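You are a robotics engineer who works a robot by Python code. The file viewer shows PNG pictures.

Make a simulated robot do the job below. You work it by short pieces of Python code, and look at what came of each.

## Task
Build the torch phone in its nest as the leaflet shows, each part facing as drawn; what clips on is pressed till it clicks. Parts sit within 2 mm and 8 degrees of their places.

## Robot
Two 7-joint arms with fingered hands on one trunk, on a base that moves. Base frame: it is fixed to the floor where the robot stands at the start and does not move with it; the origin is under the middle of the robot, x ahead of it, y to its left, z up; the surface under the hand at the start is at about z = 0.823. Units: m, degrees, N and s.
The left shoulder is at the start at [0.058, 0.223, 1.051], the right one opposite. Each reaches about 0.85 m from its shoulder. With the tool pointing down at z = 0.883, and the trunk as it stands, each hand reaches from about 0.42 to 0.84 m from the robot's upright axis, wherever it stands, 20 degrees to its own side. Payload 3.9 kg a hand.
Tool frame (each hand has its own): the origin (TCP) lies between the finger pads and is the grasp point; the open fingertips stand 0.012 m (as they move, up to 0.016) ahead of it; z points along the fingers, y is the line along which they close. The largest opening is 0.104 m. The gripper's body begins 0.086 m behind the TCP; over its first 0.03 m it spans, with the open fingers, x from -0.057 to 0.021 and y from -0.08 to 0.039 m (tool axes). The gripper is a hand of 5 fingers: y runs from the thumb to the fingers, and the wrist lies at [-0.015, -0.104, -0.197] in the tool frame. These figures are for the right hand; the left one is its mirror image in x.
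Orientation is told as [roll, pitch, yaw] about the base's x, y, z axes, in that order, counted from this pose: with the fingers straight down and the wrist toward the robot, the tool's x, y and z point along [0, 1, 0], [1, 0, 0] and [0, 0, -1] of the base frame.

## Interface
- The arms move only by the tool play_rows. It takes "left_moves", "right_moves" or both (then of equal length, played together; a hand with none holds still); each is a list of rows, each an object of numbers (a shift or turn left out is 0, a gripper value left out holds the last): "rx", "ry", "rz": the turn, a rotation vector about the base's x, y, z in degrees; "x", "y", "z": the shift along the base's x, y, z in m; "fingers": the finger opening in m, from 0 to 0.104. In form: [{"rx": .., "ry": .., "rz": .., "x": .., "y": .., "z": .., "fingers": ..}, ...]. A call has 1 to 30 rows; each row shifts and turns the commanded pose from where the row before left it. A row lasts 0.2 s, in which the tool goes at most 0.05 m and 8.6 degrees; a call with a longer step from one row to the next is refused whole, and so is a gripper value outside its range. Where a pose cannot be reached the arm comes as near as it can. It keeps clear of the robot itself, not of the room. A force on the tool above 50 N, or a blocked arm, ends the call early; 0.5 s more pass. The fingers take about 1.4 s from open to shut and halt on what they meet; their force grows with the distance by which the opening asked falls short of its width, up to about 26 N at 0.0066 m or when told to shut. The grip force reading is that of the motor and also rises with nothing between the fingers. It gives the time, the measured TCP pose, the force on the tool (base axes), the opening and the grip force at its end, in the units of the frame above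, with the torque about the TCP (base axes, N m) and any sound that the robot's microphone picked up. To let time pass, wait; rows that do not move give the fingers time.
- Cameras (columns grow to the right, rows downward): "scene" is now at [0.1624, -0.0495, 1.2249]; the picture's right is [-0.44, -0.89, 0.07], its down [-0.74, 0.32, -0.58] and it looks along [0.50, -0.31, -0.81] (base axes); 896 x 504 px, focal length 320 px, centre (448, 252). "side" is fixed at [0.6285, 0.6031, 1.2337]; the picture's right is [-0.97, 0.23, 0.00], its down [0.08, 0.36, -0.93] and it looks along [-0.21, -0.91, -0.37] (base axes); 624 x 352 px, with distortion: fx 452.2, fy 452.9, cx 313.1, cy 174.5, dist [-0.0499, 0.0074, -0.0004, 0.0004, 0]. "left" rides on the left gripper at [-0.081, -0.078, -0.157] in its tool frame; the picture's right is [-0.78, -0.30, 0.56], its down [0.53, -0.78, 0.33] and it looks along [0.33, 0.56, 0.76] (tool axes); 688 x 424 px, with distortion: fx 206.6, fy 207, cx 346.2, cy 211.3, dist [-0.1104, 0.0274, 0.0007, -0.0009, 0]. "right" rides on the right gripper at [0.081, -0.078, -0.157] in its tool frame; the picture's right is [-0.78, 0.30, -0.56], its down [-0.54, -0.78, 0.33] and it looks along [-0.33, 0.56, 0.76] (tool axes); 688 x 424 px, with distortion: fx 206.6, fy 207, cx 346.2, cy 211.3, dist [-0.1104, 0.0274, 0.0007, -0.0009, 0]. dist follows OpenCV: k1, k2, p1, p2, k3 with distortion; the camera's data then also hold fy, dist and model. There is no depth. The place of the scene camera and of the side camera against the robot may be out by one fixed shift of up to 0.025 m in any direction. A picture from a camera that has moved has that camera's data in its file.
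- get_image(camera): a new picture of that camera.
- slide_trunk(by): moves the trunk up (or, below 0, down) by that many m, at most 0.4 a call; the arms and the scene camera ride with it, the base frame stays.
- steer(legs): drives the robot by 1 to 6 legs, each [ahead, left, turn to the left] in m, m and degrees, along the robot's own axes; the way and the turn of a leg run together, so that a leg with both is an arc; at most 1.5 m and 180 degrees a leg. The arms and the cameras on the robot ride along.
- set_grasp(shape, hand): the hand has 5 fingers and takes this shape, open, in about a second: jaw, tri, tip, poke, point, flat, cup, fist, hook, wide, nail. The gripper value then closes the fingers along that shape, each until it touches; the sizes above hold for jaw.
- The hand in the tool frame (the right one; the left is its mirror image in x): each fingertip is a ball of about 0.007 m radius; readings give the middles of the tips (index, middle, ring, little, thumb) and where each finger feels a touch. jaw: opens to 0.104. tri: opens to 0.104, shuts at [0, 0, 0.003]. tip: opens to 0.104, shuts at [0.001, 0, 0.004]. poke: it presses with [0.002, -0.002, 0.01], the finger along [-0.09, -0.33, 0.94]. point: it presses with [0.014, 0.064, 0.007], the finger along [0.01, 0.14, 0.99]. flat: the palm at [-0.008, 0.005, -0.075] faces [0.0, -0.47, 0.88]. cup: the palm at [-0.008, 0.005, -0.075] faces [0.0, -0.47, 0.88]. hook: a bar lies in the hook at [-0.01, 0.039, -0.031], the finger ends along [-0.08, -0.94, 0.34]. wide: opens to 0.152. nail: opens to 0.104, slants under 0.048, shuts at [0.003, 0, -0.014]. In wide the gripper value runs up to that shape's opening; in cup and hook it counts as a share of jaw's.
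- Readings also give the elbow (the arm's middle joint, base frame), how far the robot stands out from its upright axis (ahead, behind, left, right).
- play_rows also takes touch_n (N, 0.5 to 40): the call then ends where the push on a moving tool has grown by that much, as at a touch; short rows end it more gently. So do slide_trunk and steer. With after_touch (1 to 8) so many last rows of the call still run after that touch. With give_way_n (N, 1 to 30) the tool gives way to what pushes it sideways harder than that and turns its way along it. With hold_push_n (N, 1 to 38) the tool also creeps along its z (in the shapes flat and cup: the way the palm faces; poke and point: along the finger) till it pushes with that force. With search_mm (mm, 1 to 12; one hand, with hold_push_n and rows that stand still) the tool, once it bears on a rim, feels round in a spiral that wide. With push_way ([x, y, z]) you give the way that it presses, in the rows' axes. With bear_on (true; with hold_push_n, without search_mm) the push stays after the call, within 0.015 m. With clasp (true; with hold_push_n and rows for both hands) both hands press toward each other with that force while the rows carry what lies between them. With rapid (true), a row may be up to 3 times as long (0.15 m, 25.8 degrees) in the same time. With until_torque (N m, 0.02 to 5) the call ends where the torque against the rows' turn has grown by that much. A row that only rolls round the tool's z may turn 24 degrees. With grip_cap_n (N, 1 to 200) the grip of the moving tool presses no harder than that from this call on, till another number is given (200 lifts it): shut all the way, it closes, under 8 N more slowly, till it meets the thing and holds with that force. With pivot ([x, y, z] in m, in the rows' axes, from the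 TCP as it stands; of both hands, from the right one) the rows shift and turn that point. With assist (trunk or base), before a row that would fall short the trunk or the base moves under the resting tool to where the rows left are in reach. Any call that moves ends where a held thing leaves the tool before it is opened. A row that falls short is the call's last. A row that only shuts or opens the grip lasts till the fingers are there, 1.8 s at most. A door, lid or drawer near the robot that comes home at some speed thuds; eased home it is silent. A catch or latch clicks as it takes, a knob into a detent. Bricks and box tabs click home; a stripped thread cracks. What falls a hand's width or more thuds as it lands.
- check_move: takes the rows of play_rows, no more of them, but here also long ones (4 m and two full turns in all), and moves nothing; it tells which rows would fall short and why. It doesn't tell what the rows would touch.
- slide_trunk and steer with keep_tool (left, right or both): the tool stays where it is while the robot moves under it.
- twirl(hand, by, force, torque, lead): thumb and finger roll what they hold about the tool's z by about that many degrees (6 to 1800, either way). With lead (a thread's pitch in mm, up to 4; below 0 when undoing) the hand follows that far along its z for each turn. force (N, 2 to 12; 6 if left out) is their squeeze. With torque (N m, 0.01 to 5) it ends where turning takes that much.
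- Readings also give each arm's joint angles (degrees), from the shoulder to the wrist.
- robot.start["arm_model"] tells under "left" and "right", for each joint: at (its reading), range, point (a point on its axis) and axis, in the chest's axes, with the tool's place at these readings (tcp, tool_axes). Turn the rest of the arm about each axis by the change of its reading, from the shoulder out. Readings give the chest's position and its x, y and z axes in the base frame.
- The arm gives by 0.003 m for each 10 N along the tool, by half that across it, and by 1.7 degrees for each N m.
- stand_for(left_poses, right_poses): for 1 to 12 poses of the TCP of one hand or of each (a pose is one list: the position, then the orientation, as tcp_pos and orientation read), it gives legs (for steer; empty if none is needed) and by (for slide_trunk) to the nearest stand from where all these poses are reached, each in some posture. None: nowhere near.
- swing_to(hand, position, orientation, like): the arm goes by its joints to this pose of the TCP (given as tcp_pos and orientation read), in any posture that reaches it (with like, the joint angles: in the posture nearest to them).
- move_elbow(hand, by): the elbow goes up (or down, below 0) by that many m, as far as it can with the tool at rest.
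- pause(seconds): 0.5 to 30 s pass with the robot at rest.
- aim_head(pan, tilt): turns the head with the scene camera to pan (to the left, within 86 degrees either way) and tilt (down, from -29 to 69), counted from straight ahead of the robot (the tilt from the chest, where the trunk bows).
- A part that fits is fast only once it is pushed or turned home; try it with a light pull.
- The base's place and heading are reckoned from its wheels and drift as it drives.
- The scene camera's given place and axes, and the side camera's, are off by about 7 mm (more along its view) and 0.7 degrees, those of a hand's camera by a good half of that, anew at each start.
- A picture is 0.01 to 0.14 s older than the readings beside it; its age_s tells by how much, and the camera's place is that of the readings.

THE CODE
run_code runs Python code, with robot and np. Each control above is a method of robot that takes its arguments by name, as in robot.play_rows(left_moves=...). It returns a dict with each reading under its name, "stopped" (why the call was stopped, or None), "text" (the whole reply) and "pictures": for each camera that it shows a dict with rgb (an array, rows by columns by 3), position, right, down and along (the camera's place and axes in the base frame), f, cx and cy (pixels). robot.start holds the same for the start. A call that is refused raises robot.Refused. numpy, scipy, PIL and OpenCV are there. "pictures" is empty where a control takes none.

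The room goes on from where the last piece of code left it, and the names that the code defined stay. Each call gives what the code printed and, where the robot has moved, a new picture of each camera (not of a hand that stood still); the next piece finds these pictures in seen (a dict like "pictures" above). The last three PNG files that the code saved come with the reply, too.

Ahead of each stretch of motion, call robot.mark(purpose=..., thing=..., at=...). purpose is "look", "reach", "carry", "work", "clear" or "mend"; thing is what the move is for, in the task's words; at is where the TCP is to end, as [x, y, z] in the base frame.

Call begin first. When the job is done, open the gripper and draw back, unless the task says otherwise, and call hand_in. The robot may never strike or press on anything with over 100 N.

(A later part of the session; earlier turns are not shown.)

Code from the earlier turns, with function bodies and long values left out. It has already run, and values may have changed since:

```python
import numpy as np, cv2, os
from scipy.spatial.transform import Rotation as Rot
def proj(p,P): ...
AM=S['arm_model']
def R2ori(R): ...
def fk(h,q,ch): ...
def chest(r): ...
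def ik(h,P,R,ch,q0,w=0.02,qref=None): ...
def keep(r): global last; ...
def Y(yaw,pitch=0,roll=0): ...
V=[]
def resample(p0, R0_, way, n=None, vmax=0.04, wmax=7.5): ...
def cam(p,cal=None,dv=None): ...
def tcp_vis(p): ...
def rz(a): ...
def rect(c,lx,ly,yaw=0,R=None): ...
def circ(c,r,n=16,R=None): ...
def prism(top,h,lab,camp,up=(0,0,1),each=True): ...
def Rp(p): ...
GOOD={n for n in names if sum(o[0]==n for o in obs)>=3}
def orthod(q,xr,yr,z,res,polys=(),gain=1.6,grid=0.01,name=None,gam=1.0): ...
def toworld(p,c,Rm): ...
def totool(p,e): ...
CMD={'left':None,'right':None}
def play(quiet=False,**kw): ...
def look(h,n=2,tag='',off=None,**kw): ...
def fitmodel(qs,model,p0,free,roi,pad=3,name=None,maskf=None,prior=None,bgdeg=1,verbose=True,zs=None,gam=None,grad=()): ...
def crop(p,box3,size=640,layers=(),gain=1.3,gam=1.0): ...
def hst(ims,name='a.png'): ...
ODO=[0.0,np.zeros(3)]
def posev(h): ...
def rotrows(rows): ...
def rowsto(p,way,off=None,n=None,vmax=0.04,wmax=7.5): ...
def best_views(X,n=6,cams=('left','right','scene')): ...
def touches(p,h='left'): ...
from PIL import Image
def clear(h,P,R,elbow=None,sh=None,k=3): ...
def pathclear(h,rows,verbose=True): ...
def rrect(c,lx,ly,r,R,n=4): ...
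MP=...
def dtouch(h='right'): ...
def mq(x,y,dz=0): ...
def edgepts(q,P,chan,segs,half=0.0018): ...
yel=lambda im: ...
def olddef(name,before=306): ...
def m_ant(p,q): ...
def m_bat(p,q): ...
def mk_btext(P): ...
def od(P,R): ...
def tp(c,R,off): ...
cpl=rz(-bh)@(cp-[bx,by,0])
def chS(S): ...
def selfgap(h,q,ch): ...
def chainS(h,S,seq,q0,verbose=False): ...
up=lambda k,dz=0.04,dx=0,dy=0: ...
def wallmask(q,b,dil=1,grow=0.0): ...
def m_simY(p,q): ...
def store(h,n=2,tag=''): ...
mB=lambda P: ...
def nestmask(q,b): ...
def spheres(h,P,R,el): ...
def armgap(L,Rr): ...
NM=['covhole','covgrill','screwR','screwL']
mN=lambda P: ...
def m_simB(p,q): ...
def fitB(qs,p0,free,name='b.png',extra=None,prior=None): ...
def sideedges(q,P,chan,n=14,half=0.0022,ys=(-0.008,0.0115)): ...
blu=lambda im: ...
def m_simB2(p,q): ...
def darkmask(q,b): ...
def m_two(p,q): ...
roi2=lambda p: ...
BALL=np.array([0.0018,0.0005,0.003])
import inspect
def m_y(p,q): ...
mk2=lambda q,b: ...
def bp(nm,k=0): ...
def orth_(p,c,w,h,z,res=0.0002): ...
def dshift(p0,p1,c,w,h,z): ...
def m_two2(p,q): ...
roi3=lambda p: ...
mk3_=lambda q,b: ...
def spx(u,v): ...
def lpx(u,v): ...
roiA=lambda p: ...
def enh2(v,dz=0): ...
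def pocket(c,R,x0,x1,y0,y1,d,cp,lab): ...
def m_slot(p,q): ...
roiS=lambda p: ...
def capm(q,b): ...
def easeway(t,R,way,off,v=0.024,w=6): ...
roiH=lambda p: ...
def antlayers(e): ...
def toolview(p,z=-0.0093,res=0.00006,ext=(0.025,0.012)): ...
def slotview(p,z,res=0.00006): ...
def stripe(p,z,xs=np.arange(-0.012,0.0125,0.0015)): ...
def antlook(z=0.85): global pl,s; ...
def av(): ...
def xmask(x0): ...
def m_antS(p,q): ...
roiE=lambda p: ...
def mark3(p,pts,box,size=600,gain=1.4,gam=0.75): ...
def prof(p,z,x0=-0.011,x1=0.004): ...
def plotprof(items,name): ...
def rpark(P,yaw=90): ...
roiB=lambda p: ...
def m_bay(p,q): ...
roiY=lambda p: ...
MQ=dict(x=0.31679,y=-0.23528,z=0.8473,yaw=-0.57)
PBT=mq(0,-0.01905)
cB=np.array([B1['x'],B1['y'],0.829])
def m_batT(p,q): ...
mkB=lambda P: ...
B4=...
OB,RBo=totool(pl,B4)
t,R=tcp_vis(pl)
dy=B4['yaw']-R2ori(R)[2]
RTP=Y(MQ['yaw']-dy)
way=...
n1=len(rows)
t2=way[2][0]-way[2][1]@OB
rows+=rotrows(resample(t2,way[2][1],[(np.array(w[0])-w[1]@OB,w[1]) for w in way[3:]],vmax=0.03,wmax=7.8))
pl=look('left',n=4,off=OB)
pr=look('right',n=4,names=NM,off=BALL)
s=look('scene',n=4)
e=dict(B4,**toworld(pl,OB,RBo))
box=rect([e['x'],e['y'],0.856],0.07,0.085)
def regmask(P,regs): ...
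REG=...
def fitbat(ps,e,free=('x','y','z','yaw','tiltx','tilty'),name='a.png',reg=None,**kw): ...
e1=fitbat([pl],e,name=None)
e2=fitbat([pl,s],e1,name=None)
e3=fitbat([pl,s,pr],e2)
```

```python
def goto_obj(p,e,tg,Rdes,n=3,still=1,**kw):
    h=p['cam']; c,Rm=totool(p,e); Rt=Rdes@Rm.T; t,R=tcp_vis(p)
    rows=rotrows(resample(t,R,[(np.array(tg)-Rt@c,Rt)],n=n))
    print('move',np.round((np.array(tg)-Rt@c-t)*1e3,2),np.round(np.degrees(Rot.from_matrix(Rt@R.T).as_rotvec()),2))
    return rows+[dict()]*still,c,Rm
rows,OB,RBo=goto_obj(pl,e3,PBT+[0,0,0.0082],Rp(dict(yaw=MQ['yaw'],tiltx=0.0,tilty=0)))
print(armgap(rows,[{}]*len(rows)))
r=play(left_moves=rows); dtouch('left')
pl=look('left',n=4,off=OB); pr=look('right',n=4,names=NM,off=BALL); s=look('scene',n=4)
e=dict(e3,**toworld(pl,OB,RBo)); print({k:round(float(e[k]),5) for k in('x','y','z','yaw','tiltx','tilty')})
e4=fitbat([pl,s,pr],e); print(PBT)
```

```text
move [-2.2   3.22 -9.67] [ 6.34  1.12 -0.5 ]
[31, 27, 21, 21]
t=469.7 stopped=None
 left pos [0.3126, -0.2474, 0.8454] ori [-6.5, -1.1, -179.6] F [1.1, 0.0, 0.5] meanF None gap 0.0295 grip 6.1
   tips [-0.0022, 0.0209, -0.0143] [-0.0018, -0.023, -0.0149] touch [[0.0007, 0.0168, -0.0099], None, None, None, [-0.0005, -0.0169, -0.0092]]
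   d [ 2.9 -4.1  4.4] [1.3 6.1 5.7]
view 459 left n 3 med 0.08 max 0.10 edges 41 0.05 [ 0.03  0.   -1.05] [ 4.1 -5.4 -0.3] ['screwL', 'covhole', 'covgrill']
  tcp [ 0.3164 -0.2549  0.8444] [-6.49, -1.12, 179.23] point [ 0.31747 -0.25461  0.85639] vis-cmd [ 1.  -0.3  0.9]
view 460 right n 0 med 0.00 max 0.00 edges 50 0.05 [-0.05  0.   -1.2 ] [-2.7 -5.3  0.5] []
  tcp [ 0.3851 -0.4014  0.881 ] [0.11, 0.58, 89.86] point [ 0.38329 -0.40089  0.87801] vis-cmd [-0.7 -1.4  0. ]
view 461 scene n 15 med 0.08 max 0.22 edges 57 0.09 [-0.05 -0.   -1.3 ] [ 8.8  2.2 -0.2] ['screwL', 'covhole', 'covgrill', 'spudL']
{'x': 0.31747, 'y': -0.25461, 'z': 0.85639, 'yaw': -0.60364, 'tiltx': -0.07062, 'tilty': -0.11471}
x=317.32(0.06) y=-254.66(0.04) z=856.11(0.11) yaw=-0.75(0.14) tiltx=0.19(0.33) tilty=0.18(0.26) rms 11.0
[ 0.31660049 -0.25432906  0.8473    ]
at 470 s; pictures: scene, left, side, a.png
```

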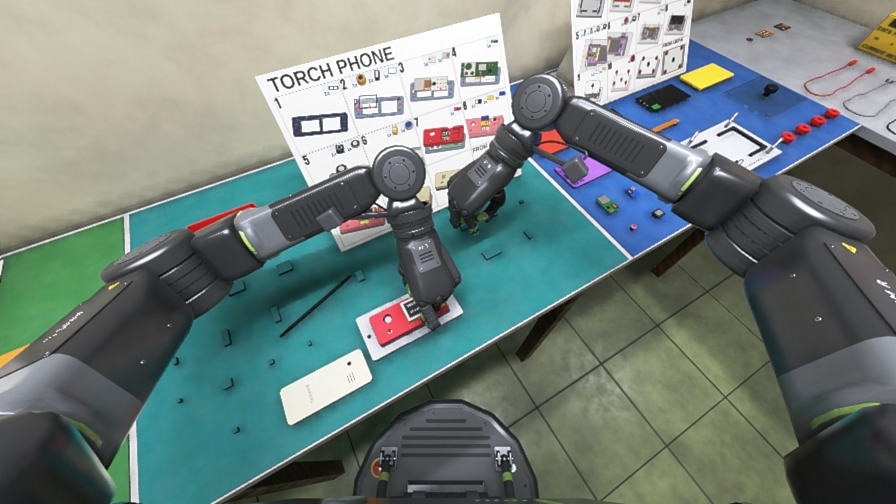

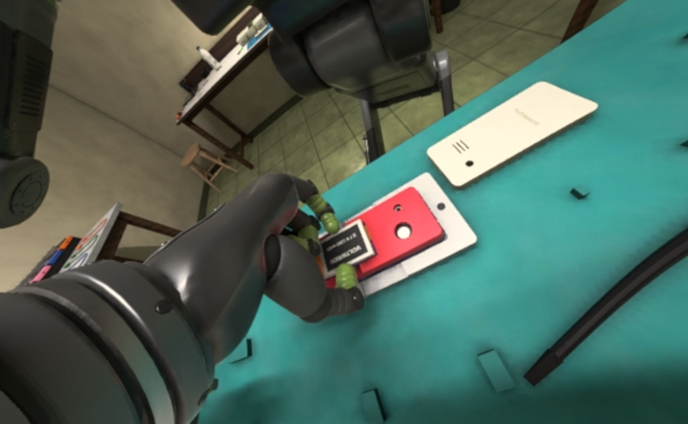

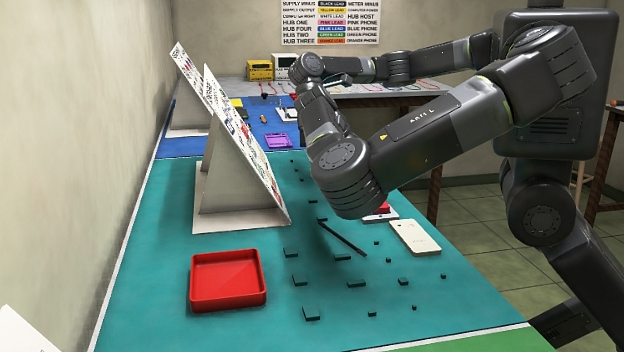

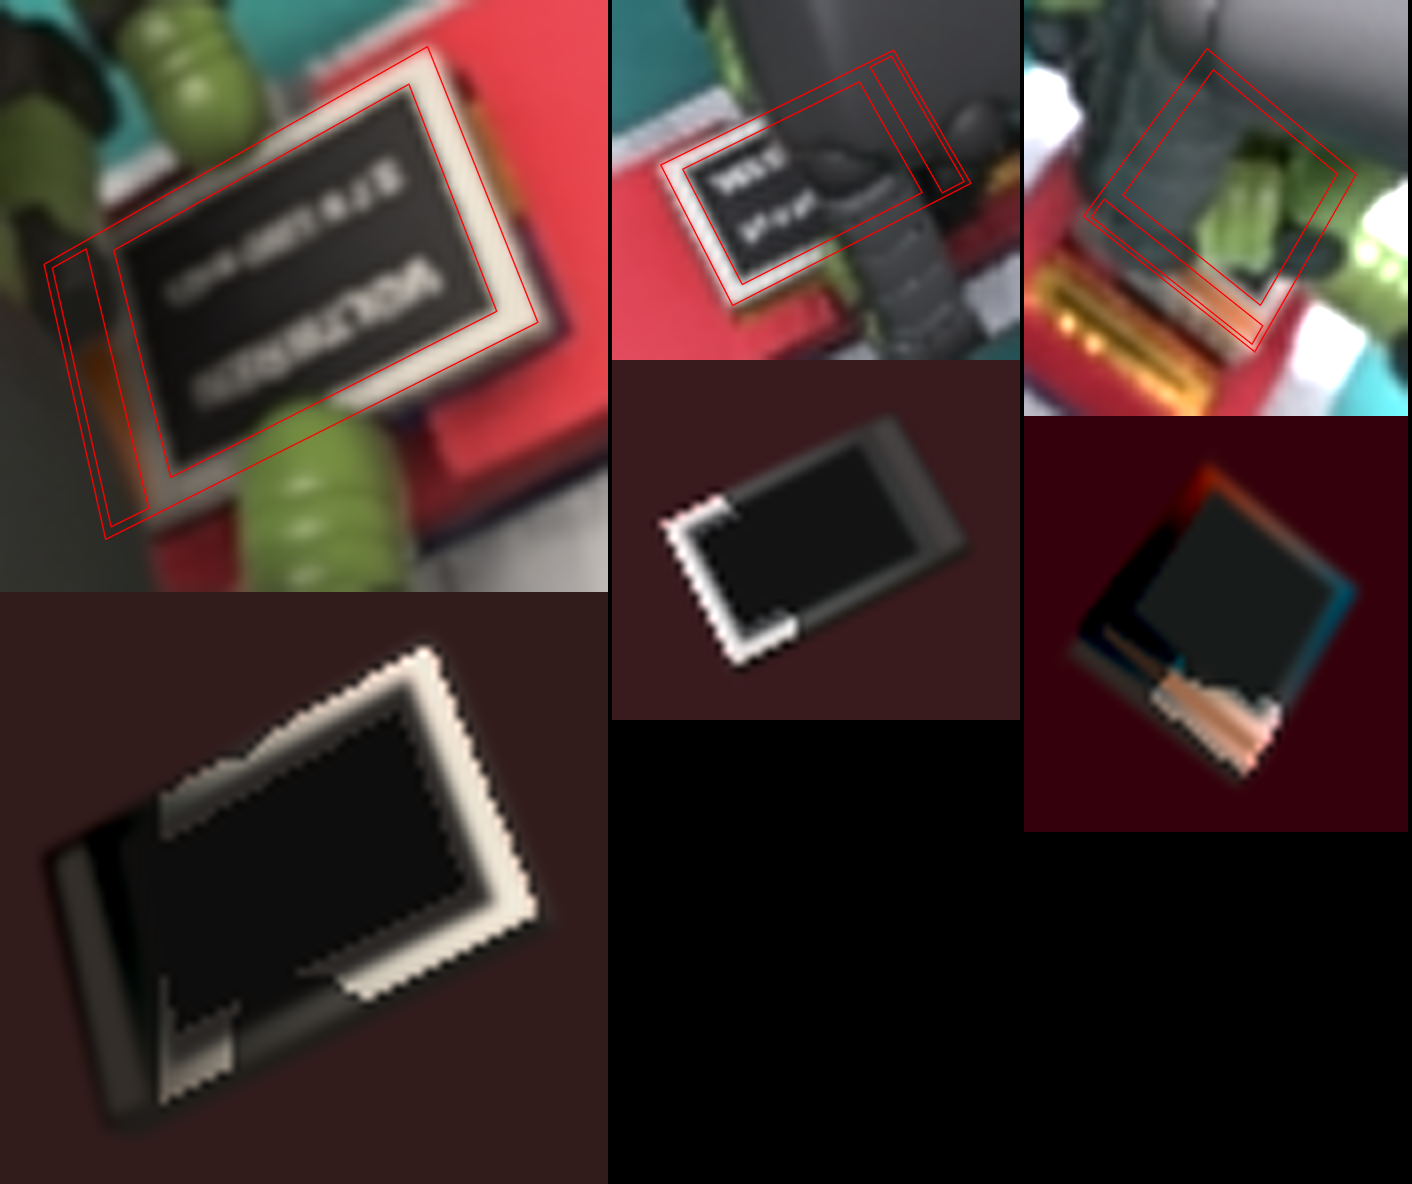

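```python
OB,RBo=totool(pl,e4)
r=play(left_moves=[dict(x=-0.0007,y=0.0003,z=-0.0015,rz=0.15),dict(z=-0.001),dict(z=-0.001),dict(z=-0.001),dict(z=-0.0015),dict(z=-0.0015),dict(z=-0.001),dict(z=-0.001)],touch_n=2); dtouch('left')
pl=look('left',n=4,off=OB); pr=look('right',n=4,names=NM,off=BALL); s=look('scene',n=4); print(touches(pl))
e=dict(e4,**toworld(pl,OB,RBo)); print({k:round(float(e[k]),5) for k in('x','y','z','yaw','tiltx','tilty')})
e5=fitbat([pl,s,pr],e); print(PBT)
```

```text
t=472.1 stopped=stopped in row 8 (left hand): the force on the tool changed by as much as was asked; the commanded pose now lies on the row's line, as far along as the tool got
 left pos [0.3135, -0.2476, 0.836] ori [-6.4, -1.0, -179.6] F [1.2, 0.1, -0.3] meanF None gap 0.0291 grip 5.4
   tips [-0.003, 0.0211, -0.0143] [-0.0018, -0.023, -0.0149] touch [[-0.0001, 0.0172, -0.0091], None, None, None, [-0.0006, -0.0177, -0.0089]]
 heard: snap
 stopped in row 8 (left hand): the force on the tool changed by as much as was asked; the commanded pose now lies on the row's line, as far along as the tool got
   d [ 2.9 -3.9  5.2] [1.2 5.3 6. ]
view 462 left n 3 med 0.05 max 0.06 edges 40 0.05 [-0.05 -0.04 -1.22] [ 3.6 -5.8 -1.1] ['screwL', 'covhole', 'covgrill']
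  tcp [ 0.3156 -0.2549  0.8353] [-6.37, -1.14, 179.19] point [ 0.31651 -0.25467  0.84706] vis-cmd [0. 0. 0.]
view 463 right n 0 med 0.00 max 0.00 edges 45 0.05 [-0.02  0.01 -1.19] [-2.6 -5.6  0.5] []
  tcp [ 0.3853 -0.4013  0.8811] [0.12, 0.55, 89.87] point [ 0.38349 -0.4008   0.87807] vis-cmd [-0.5 -1.3  0.1]
view 464 scene n 15 med 0.09 max 0.26 edges 57 0.08 [-0.05  0.01 -1.29] [ 8.8  2.2 -0. ] ['screwL', 'covhole', 'covgrill', 'spudL']
[[298.6, -255.6, 844.7], None, None, None, [333.5, -255.6, 843.9]]
{'x': 0.31651, 'y': -0.25467, 'z': 0.84706, 'yaw': -0.79062, 'tiltx': 0.07569, 'tilty': 0.2}
x=316.58(0.06) y=-254.45(0.04) z=846.83(0.11) yaw=-0.43(0.14) tiltx=0.04(0.33) tilty=-0.95(0.26) rms 11.2
[ 0.31660049 -0.25432906  0.8473    ]
at 472 s; pictures: scene, left, side, a.png
```

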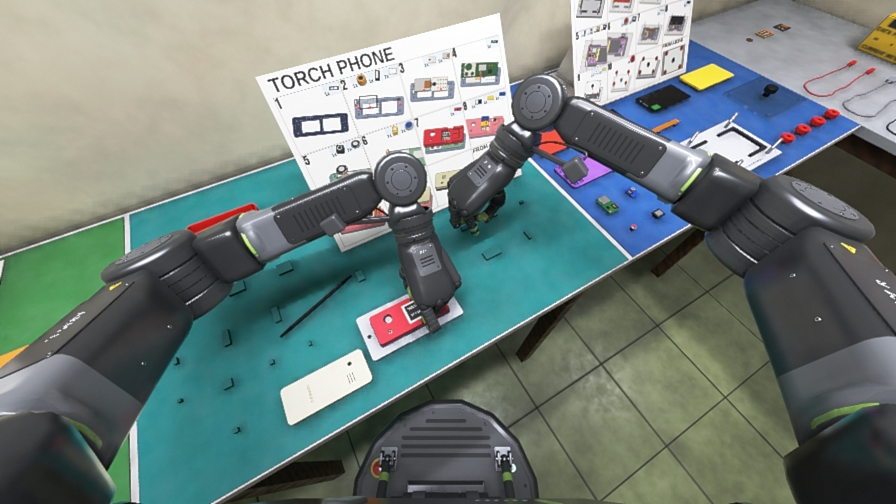

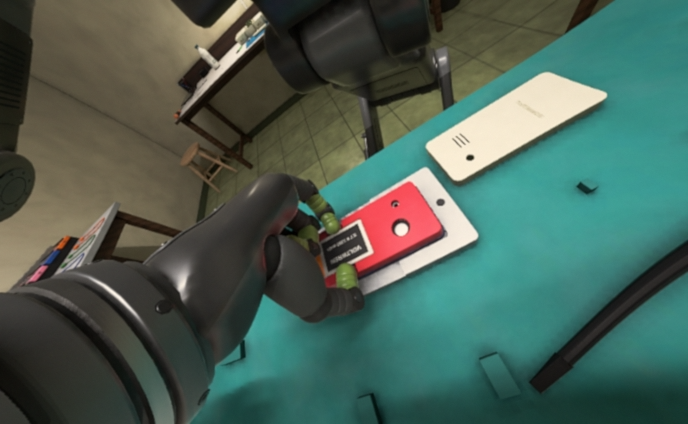

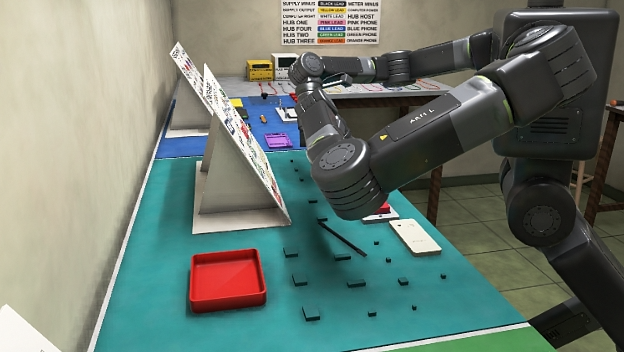

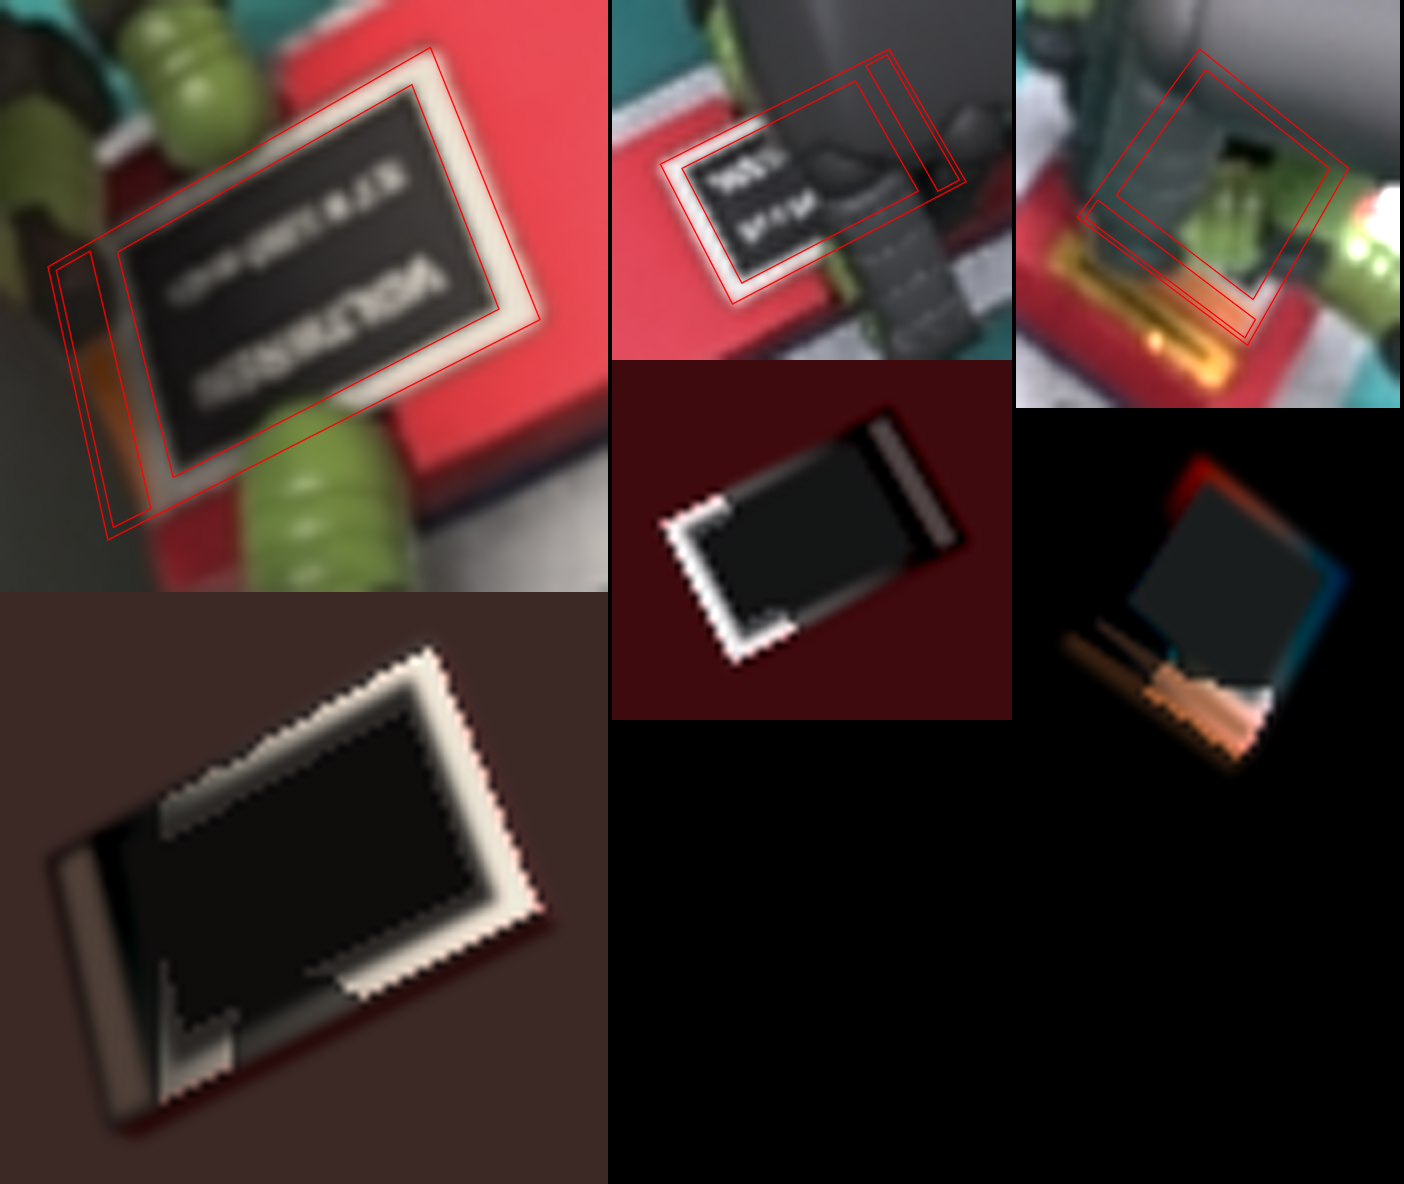

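```python
cC=np.array([0.282,-0.08,0.8345]); cN=mq(0,0,0.004)
def trial(h,seq):
    q=np.array(last[h+'_joint angles']); ch=chest(last); A=rz(ODO[0]); t,R=posev(h); lo,hi=np.array(AM[h]['range']).T; allrows=[]
    for (P,Rg) in seq:
        worst=0; sg=9; mc=999; ml=999
        rows=resample(t,R,[(np.array(P),Rg)]); allrows+=rotrows(resample(t,R,[(np.array(P),Rg)],vmax=0.1,wmax=20))
        for w in rows:
            t=t+[w[k] for k in 'xyz']; R=Rot.from_rotvec(np.radians([w[k] for k in('rx','ry','rz')])).as_matrix()@R
            q,ep,er=ik(h,A.T@(t-ODO[1]),A.T@R,ch,q); worst=max(worst,ep+er); sg=min(sg,selfgap(h,q,ch)); ml=min(ml,(q-lo).min(),(hi-q).min())
            el=fk(h,q,ch)[2][3]; mc=min(mc,min(c[0] for c in clear(h,t,R,A@el+ODO[1],k=4) if c[1]!='table' or c[2].startswith('fore')))
        print('  ',np.round(P,3),round(R2ori(Rg)[2]),np.round(q).astype(int),'err %.1f self %.0f lim %.0f room %s'%(worst,sg*1e3,ml,mc),np.round(el,2))
    return allrows
up=np.array([0,0,0.04])
print('left'); rl=trial('left',[(cN+up,Y(-180)),(cC+up,Y(-178)),(cC,Y(-178)),(cC+up,Y(-178)),([0.36,-0.17,0.89],Y(-90)),(cN+up,Y(0)),(cN,Y(0))])
print(robot.check_move(left_moves=rl)['text'][:700])
print('right'); rr=trial('right',[([0.34,-0.22,0.9],Y(140)),(cC+up,Y(182)),(cC,Y(182)),(cC+up,Y(182)),([0.32,-0.17,0.89],Y(90)),(cN+up,Y(0)),(cN,Y(0))])
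```

```text
left
   [ 0.317 -0.235  0.891] -180 [ 62  28 -64 108 103 -98 -72] err 0.0 self 139 lim 17 room 116 [0.44 0.05 1.01]
   [ 0.282 -0.08   0.874] -178 [ 49  57 -60 135 104 -91 -75] err 0.0 self 35 lim 9 room 140 [0.41 0.21 1.03]
   [ 0.282 -0.08   0.834] -178 [ 45  57 -64 132  98 -88 -79] err 0.0 self 37 lim 12 room 167 [0.4  0.22 1.02]
   [ 0.282 -0.08   0.874] -178 [ 50  57 -60 135 104 -91 -75] err 0.0 self 35 lim 9 room 185 [0.41 0.21 1.03]
   [ 0.36 -0.17  0.89] -90 [ 44  61 -52 140  64 -65  10] err 0.0 self 45 lim 4 room 132 [0.39 0.24 1.03]
   [ 0.317 -0.235  0.891] 0 [  91   13 -104  134   60 -114  150] err 16.6 self 38 lim 1 room 133 [ 0.46 -0.06  1.14]
   [ 0.317 -0.235  0.851] 0 [  87   12 -110  131   54 -111  150] err 0.0 self 46 lim 4 room 131 [ 0.46 -0.06  1.12]
left hand would fall short: row 11, 12, 13, 14, 15, 16 (row 11: joint 4 at its end (1 is at the shoulder); short by 0.004 m and 5.0 degrees; another posture of the arm reaches the last pose; with assist the robot looks for a place from which the rows are in reach)
left fingertips at the last pose, as now bent (base frame): [[0.334, -0.233, 0.866], [0.309, -0.222, 0.911], [0.307, -0.205, 0.917], [0.306, -0.193, 0.922], [0.29, -0.233, 0.866]]
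right
   [ 0.34 -0.22  0.9 ] 140 [ 76   2 -80  83 109 -97 -87] err 0.0 self 147 lim 18 room 112 [ 0.22 -0.48  1.07]
   [ 0.282 -0.08   0.874] -178 [  75  -22  -90   77  107 -103 -108] err 10.6 self 26 lim 1 room 140 [ 0.25 -0.35  1.07]
   [ 0.282 -0.08   0.834] -178 [  67  -22  -90   75   99 -105 -110] err 10.1 self 28 lim 1 room 176 [ 0.24 -0.34  1.03]
   [ 0.282 -0.08   0.874] -178 [  75  -22  -90   77  107 -103 -108] err 10.6 self 26 lim 1 room 196 [ 0.25 -0.35  1.07]
   [ 0.32 -0.17  0.89] 90 [ 74  12 -83 107  91 -65 -30] err 1.8 self 34 lim 1 room 167 [ 0.18 -0.53  1.05]
   [ 0.317 -0.235  0.891] 0 [  63   15  -81  131   30 -100   71] err 0.0 self 42 lim 13 room 145 [ 0.15 -0.53  1.  ]
   [ 0.317 -0.235  0.851] 0 [ 59  17 -86 129  24 -94  71] err 0.0 self 55 lim 15 room 131 [ 0.13 -0.53  0.98]
at 472 s; pictures: scene, side
```

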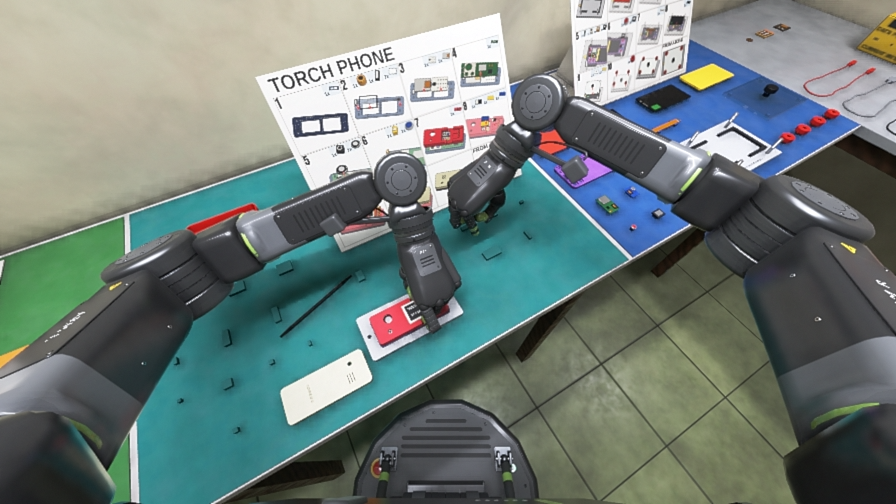

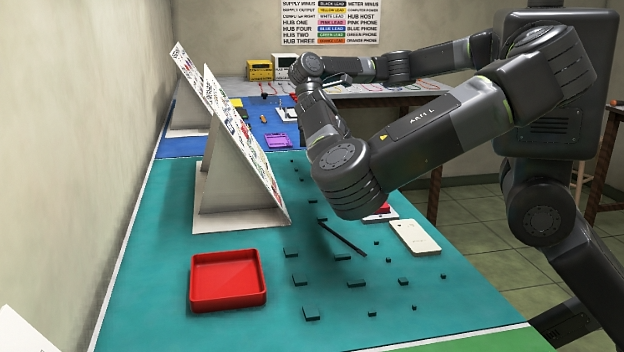

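```python
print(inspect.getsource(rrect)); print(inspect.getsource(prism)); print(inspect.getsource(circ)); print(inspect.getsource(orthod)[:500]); print({k:np.round(GOOD[k],4) if not isinstance(GOOD,set) else k for k in ('covhole','covgrill')} if hasattr(GOOD,'__getitem__') else GOOD)
bv=best_views([0.282,-0.08,0.8327],14); print(bv)
hst([crop(V[i],rect([0.282,-0.08,0.829],0.075,0.15),600,gain=1.0) for i in (462,422,451)],'a.png')
```

```text
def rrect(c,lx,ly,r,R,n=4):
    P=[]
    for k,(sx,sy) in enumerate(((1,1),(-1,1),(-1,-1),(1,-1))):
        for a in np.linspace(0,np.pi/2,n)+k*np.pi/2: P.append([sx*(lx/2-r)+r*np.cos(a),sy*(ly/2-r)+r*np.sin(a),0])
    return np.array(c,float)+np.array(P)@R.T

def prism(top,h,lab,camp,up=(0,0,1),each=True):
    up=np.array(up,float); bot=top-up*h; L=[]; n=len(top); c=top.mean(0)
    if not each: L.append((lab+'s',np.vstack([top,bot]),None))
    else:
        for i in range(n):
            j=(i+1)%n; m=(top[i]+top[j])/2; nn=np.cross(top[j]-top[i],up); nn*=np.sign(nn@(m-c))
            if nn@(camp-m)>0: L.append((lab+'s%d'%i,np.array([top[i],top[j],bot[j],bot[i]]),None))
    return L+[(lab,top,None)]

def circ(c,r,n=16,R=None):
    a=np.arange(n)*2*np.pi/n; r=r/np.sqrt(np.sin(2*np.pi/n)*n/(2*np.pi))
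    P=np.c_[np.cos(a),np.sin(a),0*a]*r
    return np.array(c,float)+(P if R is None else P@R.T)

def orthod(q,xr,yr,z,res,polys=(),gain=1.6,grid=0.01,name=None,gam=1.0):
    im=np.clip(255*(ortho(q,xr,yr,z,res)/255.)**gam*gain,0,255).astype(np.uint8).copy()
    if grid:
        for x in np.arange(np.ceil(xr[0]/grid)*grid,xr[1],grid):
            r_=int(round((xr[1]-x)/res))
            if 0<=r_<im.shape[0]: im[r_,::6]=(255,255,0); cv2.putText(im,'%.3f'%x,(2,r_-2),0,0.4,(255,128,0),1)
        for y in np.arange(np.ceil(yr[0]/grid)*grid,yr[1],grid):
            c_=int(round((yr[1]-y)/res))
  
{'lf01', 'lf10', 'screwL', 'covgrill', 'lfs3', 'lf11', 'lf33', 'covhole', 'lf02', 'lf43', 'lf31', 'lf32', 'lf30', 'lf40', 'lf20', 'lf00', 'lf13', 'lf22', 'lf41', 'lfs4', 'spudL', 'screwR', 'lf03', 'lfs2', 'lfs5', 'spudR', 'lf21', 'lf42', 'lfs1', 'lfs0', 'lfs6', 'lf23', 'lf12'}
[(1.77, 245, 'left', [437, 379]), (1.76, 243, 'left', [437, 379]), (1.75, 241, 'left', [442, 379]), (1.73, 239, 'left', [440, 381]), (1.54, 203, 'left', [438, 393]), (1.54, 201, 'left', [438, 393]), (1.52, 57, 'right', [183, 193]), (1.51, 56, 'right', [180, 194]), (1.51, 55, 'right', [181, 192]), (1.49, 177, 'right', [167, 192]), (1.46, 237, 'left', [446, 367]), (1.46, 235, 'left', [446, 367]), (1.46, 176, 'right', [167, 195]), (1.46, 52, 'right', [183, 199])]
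at 472 s; pictures: none, as the robot has not moved
```

```python
hst([crop(V[i],rect([0.282,-0.08,0.829],0.075,0.15),480,gain=1.0) for i in (462,422,57)],'a.png')
ims=[orthod(cam(V[i]),(0.235,0.33),(-0.16,0.0),0.8327,0.00018,gain=1.0) for i in (462,422,57,451)]
Image.fromarray(np.vstack([np.hstack(ims[:2]),np.hstack(ims[2:])])).save('b.png')
```

```text
at 472 s; pictures: a.png, b.png
```

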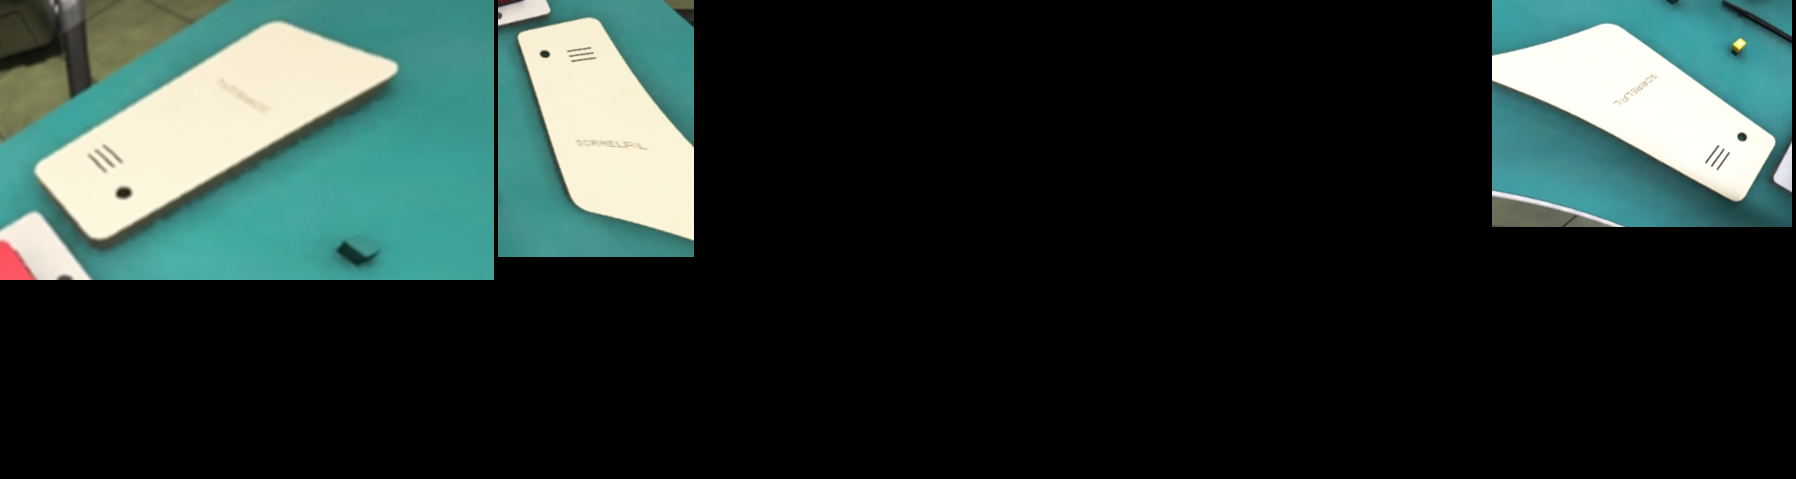

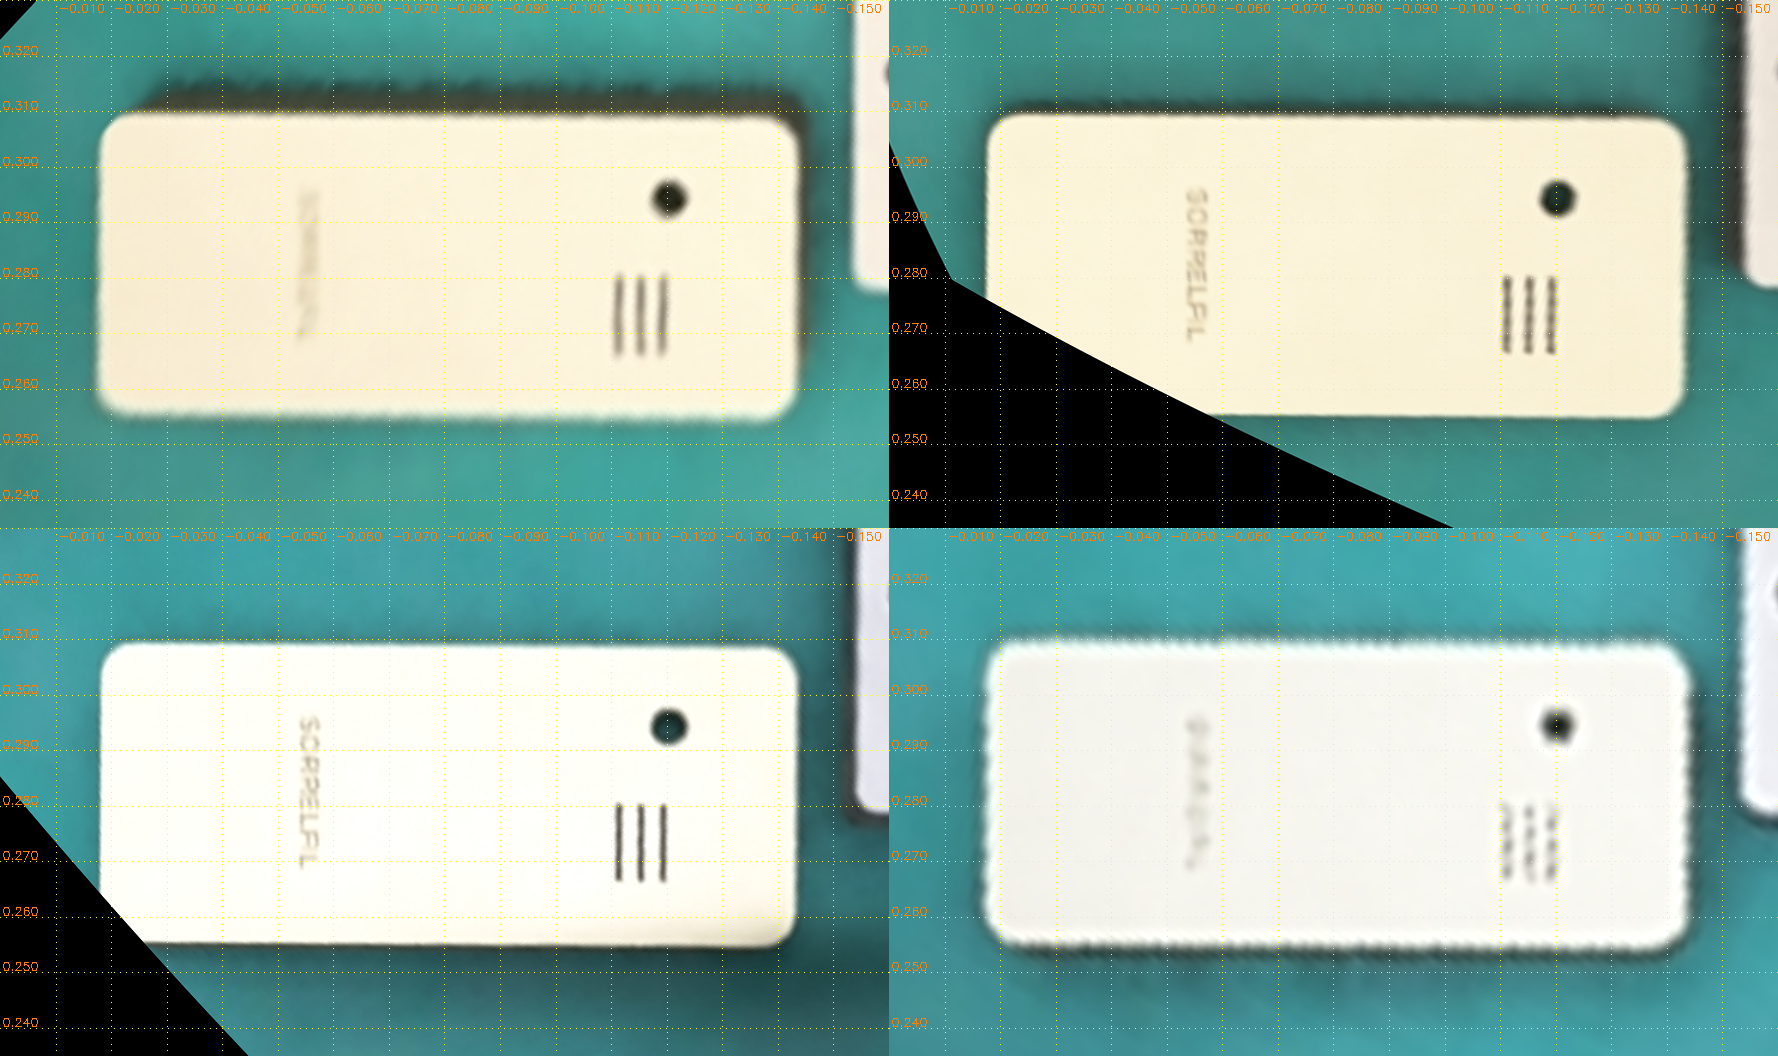

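```python
def m_cov(p,q):
    c=np.array([p['x'],p['y'],p['z']]); R=Rp(p); W=lambda x,y,z=0:c+R@[x,y,z]; cp=q['position']
    top=rrect(c,p['lx'],p['ly'],p['rc'],R,n=5); L=prism(top,p['h'],'c',cp,R[:,2],each=False)
    L+=[('h',circ(W(p['hx'],p['hy']),p['hr'],16,R=R),None)]
    L+=[('g',rect(W(p['gx'],p['gy']+k*0.004),p['gl'],p['gw'],R=R),None) for k in(-1,0,1)]
    L+=[('t',rect(W(0,p['ty']),0.027,0.0035,R=R),None)]
    return L
C0=dict(x=0.2821,y=-0.0808,z=0.8327,yaw=179.5,lx=0.0542,ly=0.125,rc=0.006,h=0.006,hx=-0.0125,hy=0.0395,hr=0.0033,gx=0.0085,gy=0.0345,gl=0.014,gw=0.0012,ty=-0.025,blur=1.0)
roiC=lambda p:np.vstack([rrect([p['x'],p['y'],p['z']],p['lx'],p['ly'],0.006,Rp(p)),rrect(np.array([p['x'],p['y'],p['z']])-Rp(p)[:,2]*p['h'],p['lx'],p['ly'],0.006,Rp(p))])
C1=fitmodel([cam(V[i]) for i in(462,456,451,450)],m_cov,C0,['x','y','z','yaw','lx','ly','rc','h','hx','hy','hr','gx','gy','gl','ty','blur'],roiC,pad=3,bgdeg=2,grad=('c',),name='a.png',zs=2)
C2=fitmodel([cam(V[i]) for i in(57,245,422)],m_cov,C1,['x','y','z','yaw','lx','ly','rc','hx','hy','hr','gx','gy','gl','ty','blur'],roiC,pad=3,bgdeg=2,grad=('c',))
print(MP)
sdv=[v['i'] for v in V if v['cam']=='side']; print(sdv)
```

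```text
x=281.92(0.01) y=-80.57(0.01) z=832.54(0.02) yaw=179.68(0.01) lx=53.91(0.01) ly=125.54(0.02) rc=5.34(0.05) h=9.50(0.11) hx=-12.53(0.02) hy=39.73(0.02) hr=3.14(0.02) gx=8.56(0.05) gy=34.66(0.02) gl=13.86(0.11) ty=-25.22(0.06) blur=0.88(0.01) rms 7.2
x=283.94(0.01) y=-80.77(0.02) z=831.11(0.03) yaw=179.10(0.02) lx=50.56(0.03) ly=125.74(0.05) rc=6.35(0.14) hx=-11.51(0.05) hy=39.65(0.04) hr=3.36(0.03) gx=9.66(0.07) gy=34.79(0.02) gl=13.95(0.13) ty=-25.44(0.08) blur=1.04(0.02) rms 17.2
{'x': np.float64(0.3168952679037146), 'y': np.float64(-0.23528194708966907), 'z': np.float64(0.8471430233755629), 'yaw': np.float64(-0.42637379722730256), 'lx': np.float64(0.05142227742671026), 'ly': np.float64(0.1228879874834073), 'rc': np.float64(0.004974413066781654), 'h': 0.0105, 'hx1': np.float64(0.008193662787845491), 'hy1': np.float64(0.03589336392174175), 'hr1': np.float64(0.007255310415561288), 'hx2': np.float64(-0.013029419849395457), 'hy2': np.float64(0.040777318240711694), 'hr2': np.float64(0.0031695045170217245), 'blur': 1.0, 'tiltx': np.float64(-0.23651967150498263), 'tilty': np.float64(0.945665841159525), 'rms': np.float64(19.250070573064733)}
[79, 91, 98, 117, 122, 125, 128, 131, 133, 137, 141, 143, 145, 148, 153, 155, 160, 165, 172, 179, 193, 238, 251, 259, 285, 290, 376, 398, 439]
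at 472 s; pictures: a.png
```

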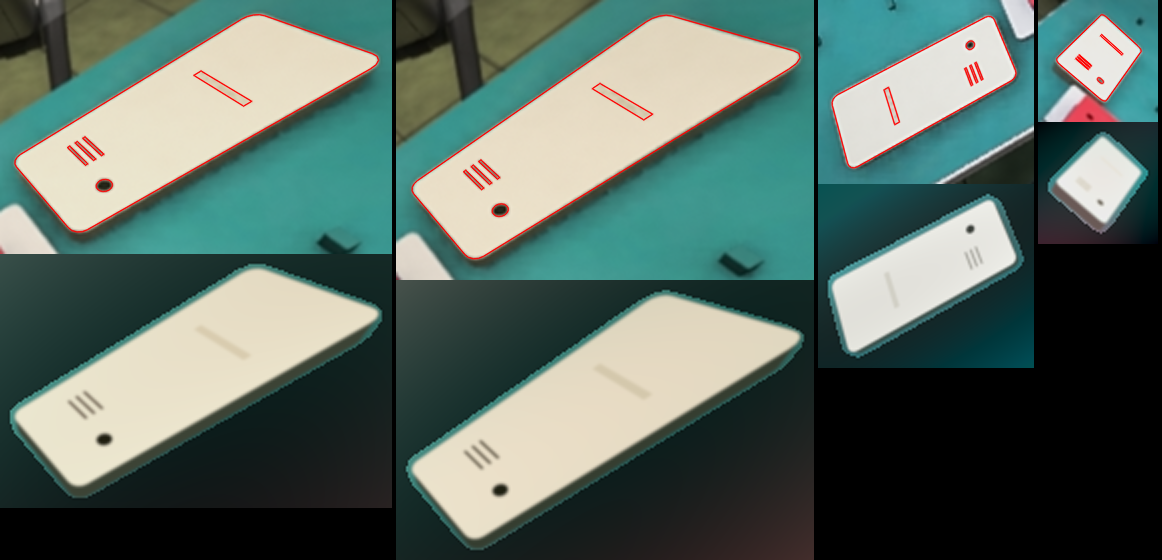

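```python
import time
cC=np.array([C1['x'],C1['y'],0.8345]); cN=mq(0,0,0.003); up=np.array([0,0,0.035])
def opt(h,y0,y1):
    ym=(y0+y1)/2
    return [('pickup',(cC+up,Y(y0))),('pick',(cC,Y(y0))),('lift',(cC+up,Y(y0))),('mid',(np.array([0.335,-0.16,0.885]),Y(ym))),('over',(cN+up*0.5,Y(y1))),('place',(cN,Y(y1)))]
qL=np.array(last['left_joint angles']); qR=np.array(last['right_joint angles'])
t0=time.time(); out=[]
for nm,h,y0,y1,q0 in(('L -180>0','left',-180,0,qL),('L 0>-180','left',0,-180,np.array([45,60,-50,120,50,-60,40.])),('R 180>0','right',180,0,np.array([76,2,-80,83,109,-97,-87.])),('R 0>180','right',0,180,np.array([59,17,-86,129,24,-94,71.]))):
    for x in(0.025,-0.04,-0.10):
        for y in(-0.21,-0.13,-0.05,0.03):
            for hd in(-45,-30,-15,0,15):
                # keep the trunk and base clear of the table
                try: res=chainS(h,(x,y,hd),opt(h,y0,y1),q0)
                except Exception as ex: continue
                err=max(r_[1] for r_ in res[1:]); sg=min(r_[2] for r_ in res[1:]); lim=min(r_[3] for r_ in res)
                if err<0.5: out.append((nm,x,y,hd,sg,lim,min(r_[4][0] for r_ in res)))
            if time.time()-t0>100: break
for o in sorted(out,key=lambda o:-min(o[5],o[4]/4))[:30]: print(o)
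print(time.time()-t0)
```

```text
('L -180>0', -0.1, 0.03, -15, 114, 7, 131)
('R 180>0', -0.1, -0.21, 15, 130, 7, 131)
('R 180>0', -0.1, -0.21, 0, 141, 6, 131)
('L -180>0', -0.04, -0.05, 0, 76, 3, 131)
('L -180>0', -0.1, -0.05, -15, 115, 3, 131)
('L -180>0', -0.1, -0.05, 0, 101, 3, 131)
('R 180>0', -0.04, -0.21, 0, 92, 3, 131)
('L -180>0', -0.04, 0.03, -15, 90, 2, 131)
('R 0>180', -0.1, -0.21, 0, 116, 2, 126)
('L -180>0', 0.025, -0.13, -15, 44, 1, 131)
('L -180>0', 0.025, -0.05, -30, 72, 1, 131)
('L -180>0', 0.025, -0.05, -15, 64, 1, 131)
('L -180>0', 0.025, 0.03, -45, 84, 1, 131)
('L -180>0', -0.04, -0.21, -15, 85, 1, 131)
('L -180>0', -0.04, -0.21, 0, 91, 1, 131)
('L -180>0', -0.04, -0.21, 15, 80, 1, 52)
('L -180>0', -0.04, -0.13, -30, 89, 1, 131)
('L -180>0', -0.04, -0.13, -15, 101, 1, 131)
('L -180>0', -0.04, -0.13, 0, 22, 1, -2)
('L -180>0', -0.04, -0.13, 15, 61, 1, 52)
('L -180>0', -0.04, -0.05, -45, 97, 1, 131)
('L -180>0', -0.04, -0.05, -30, 121, 1, 131)
('L -180>0', -0.04, 0.03, -45, 135, 1, 131)
('L -180>0', -0.04, 0.03, -30, 18, 1, 12)
('L -180>0', -0.1, -0.21, -30, 115, 1, 131)
('L -180>0', -0.1, -0.21, -15, 129, 1, 131)
('L -180>0', -0.1, -0.21, 0, 127, 1, 131)
('L -180>0', -0.1, -0.21, 15, 136, 1, 131)
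('L -180>0', -0.1, -0.13, -30, 138, 1, 131)
('L -180>0', -0.1, -0.13, -15, 140, 1, 131)
163.28365182876587
at 472 s; pictures: none, as the robot has not moved
```

```python
print(cpl,last['trunk travel left (down, up)'] if 'trunk travel left (down, up)' in last else [k for k in last if 'trunk' in k])
cpl0=cpl.copy(); S_=(0.0148*np.cos(np.radians(-1.17))+0.1311*np.sin(np.radians(-1.17))+0.00736,-0.130,-29.9)
def opt2(y0,y1,mid):
    return [('pickup',(cC+up,Y(y0))),('pick',(cC,Y(y0))),('lift',(cC+up,Y(y0)))]+[('m%d'%i,(np.array(P),Y(y))) for i,(P,y) in enumerate(mid)]+[('over',(cN+up*0.5,Y(y1))),('place',(cN,Y(y1)))]
for dz in(0,0.06,0.11):
    cpl=cpl0+[0,0,dz]; print('dz',dz)
    _=chainS('left',S_,opt2(-180,0,[([0.38,-0.13,0.885],-100),([0.40,-0.20,0.885],-40)]),qL,verbose=True)
cpl=cpl0+[0,0,0.11]; print('right')
_=chainS('right',S_,opt2(180,0,[([0.32,-0.16,0.885],90)]),np.array([76,2,-80,83,109,-97,-87.]),verbose=True)
cpl=cpl0
```

```text
[-0.01418254  0.00122292  1.1582    ] [-0.273, 0.118]
dz 0
('pickup', np.float64(0.0), 40, 11, (182, 'leaflet', 'wrist'), 132) [ 51  56 -62 133 104 -91 -77] [0.42 0.2  1.03]
('pick', np.float64(0.0), 42, 14, (166, 'leaflet', 'wrist'), 130) [ 47  56 -65 130  99 -89 -81] [0.41 0.21 1.02]
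('lift', np.float64(0.0), 40, 11, (182, 'leaflet', 'wrist'), 132) [ 51  56 -62 133 104 -91 -77] [0.42 0.2  1.03]
('m0', np.float64(0.0), 75, 10, (118, 'leaflet', 'little'), 134) [ 45  71 -54 134  81 -57 -14] [0.39 0.27 1.07]
('m1', np.float64(0.0), 80, 5, (78, 'leaflet', 'index'), 139) [ 43  43 -55 139  29 -97  60] [0.41 0.15 0.97]
('over', np.float64(0.0), 51, 1, (137, 'leaflet', 'index'), 131) [  86   14 -105  132   54 -114  147] [ 0.46 -0.05  1.11]
('place', np.float64(0.0), 52, 2, (131, 'leaflet', 'PIP'), 130) [  85   14 -108  131   52 -113  147] [ 0.46 -0.05  1.1 ]
dz 0.06
('pickup', np.float64(0.0), 43, 16, (182, 'leaflet', 'wrist'), 127) [ 45  55 -68 128  95 -87 -84] [0.41 0.21 1.07]
('pick', np.float64(0.0), 50, 20, (166, 'leaflet', 'wrist'), 124) [ 42  54 -70 124  91 -84 -87] [0.4  0.21 1.06]
('lift', np.float64(0.0), 43, 16, (182, 'leaflet', 'wrist'), 127) [ 45  55 -68 128  95 -87 -84] [0.41 0.21 1.07]
('m0', np.float64(0.0), 78, 14, (118, 'leaflet', 'little'), 130) [ 37  69 -56 130  74 -51 -17] [0.38 0.27 1.11]
('m1', np.float64(0.0), 83, 10, (78, 'leaflet', 'index'), 134) [ 29  40 -51 134  18 -90  54] [0.36 0.16 0.99]
('over', np.float64(0.0), -42, 1, (12, 'table', 'fore1.0'), 126) [   4   -2  -48  127  -40 -114   56] [0.16 0.02 0.89]
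('place', np.float64(0.0), -39, 4, (11, 'table', 'fore1.0'), 125) [   3    0  -48  125  -40 -111   58] [0.16 0.03 0.89]
dz 0.11
('pickup', np.float64(0.0), 51, 22, (182, 'leaflet', 'wrist'), 122) [ 42  54 -72 122  90 -83 -89] [0.4  0.2  1.11]
('pick', np.float64(0.0), 63, 27, (166, 'leaflet', 'wrist'), 117) [ 39  52 -74 117  87 -80 -92] [0.39 0.2  1.09]
('lift', np.float64(0.0), 51, 22, (182, 'leaflet', 'wrist'), 122) [ 42  54 -72 122  90 -83 -89] [0.4  0.2  1.11]
('m0', np.float64(0.0), 90, 19, (118, 'leaflet', 'little'), 124) [ 31  65 -58 125  69 -47 -21] [0.37 0.27 1.14]
('m1', np.float64(0.0), 86, 15, (78, 'leaflet', 'index'), 128) [ 18  37 -46 129  10 -83  48] [0.32 0.17 1.01]
('over', np.float64(0.0), -8, 2, (137, 'leaflet', 'index'), 121) [  11   10  -57  121  -27 -113   75] [0.22 0.06 0.95]
('place', np.float64(0.0), -9, 5, (131, 'leaflet', 'PIP'), 118) [  10   11  -58  119  -27 -110   77] [0.22 0.06 0.94]
right
('pickup', np.float64(9.2), 37, 1, (194, 'leaflet', 'wrist'), 66) [  56  -22  -90   66   85 -105 -117] [ 0.21 -0.33  1.09]
('pick', np.float64(10.8), 49, 1, (178, 'leaflet', 'cam'), 62) [  51  -22  -90   62   79 -103 -121] [ 0.19 -0.32  1.07]
('lift', np.float64(9.2), 37, 1, (194, 'leaflet', 'wrist'), 66) [  56  -22  -90   66   85 -105 -117] [ 0.21 -0.33  1.09]
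('m0', np.float64(0.0), 60, 30, (169, 'leaflet', 'little'), 96) [ 44   7 -69  97  68 -77 -46] [ 0.11 -0.46  1.03]
('over', np.float64(0.0), 0, 25, (137, 'leaflet', 'index'), 118) [ 13   8 -56 119  -4 -84  29] [-0.03 -0.39  0.95]
('place', np.float64(0.0), -3, 27, (131, 'leaflet', 'PIP'), 116) [ 12   9 -56 117  -5 -81  29] [-0.03 -0.4   0.95]
at 472 s; pictures: none, as the robot has not moved
```

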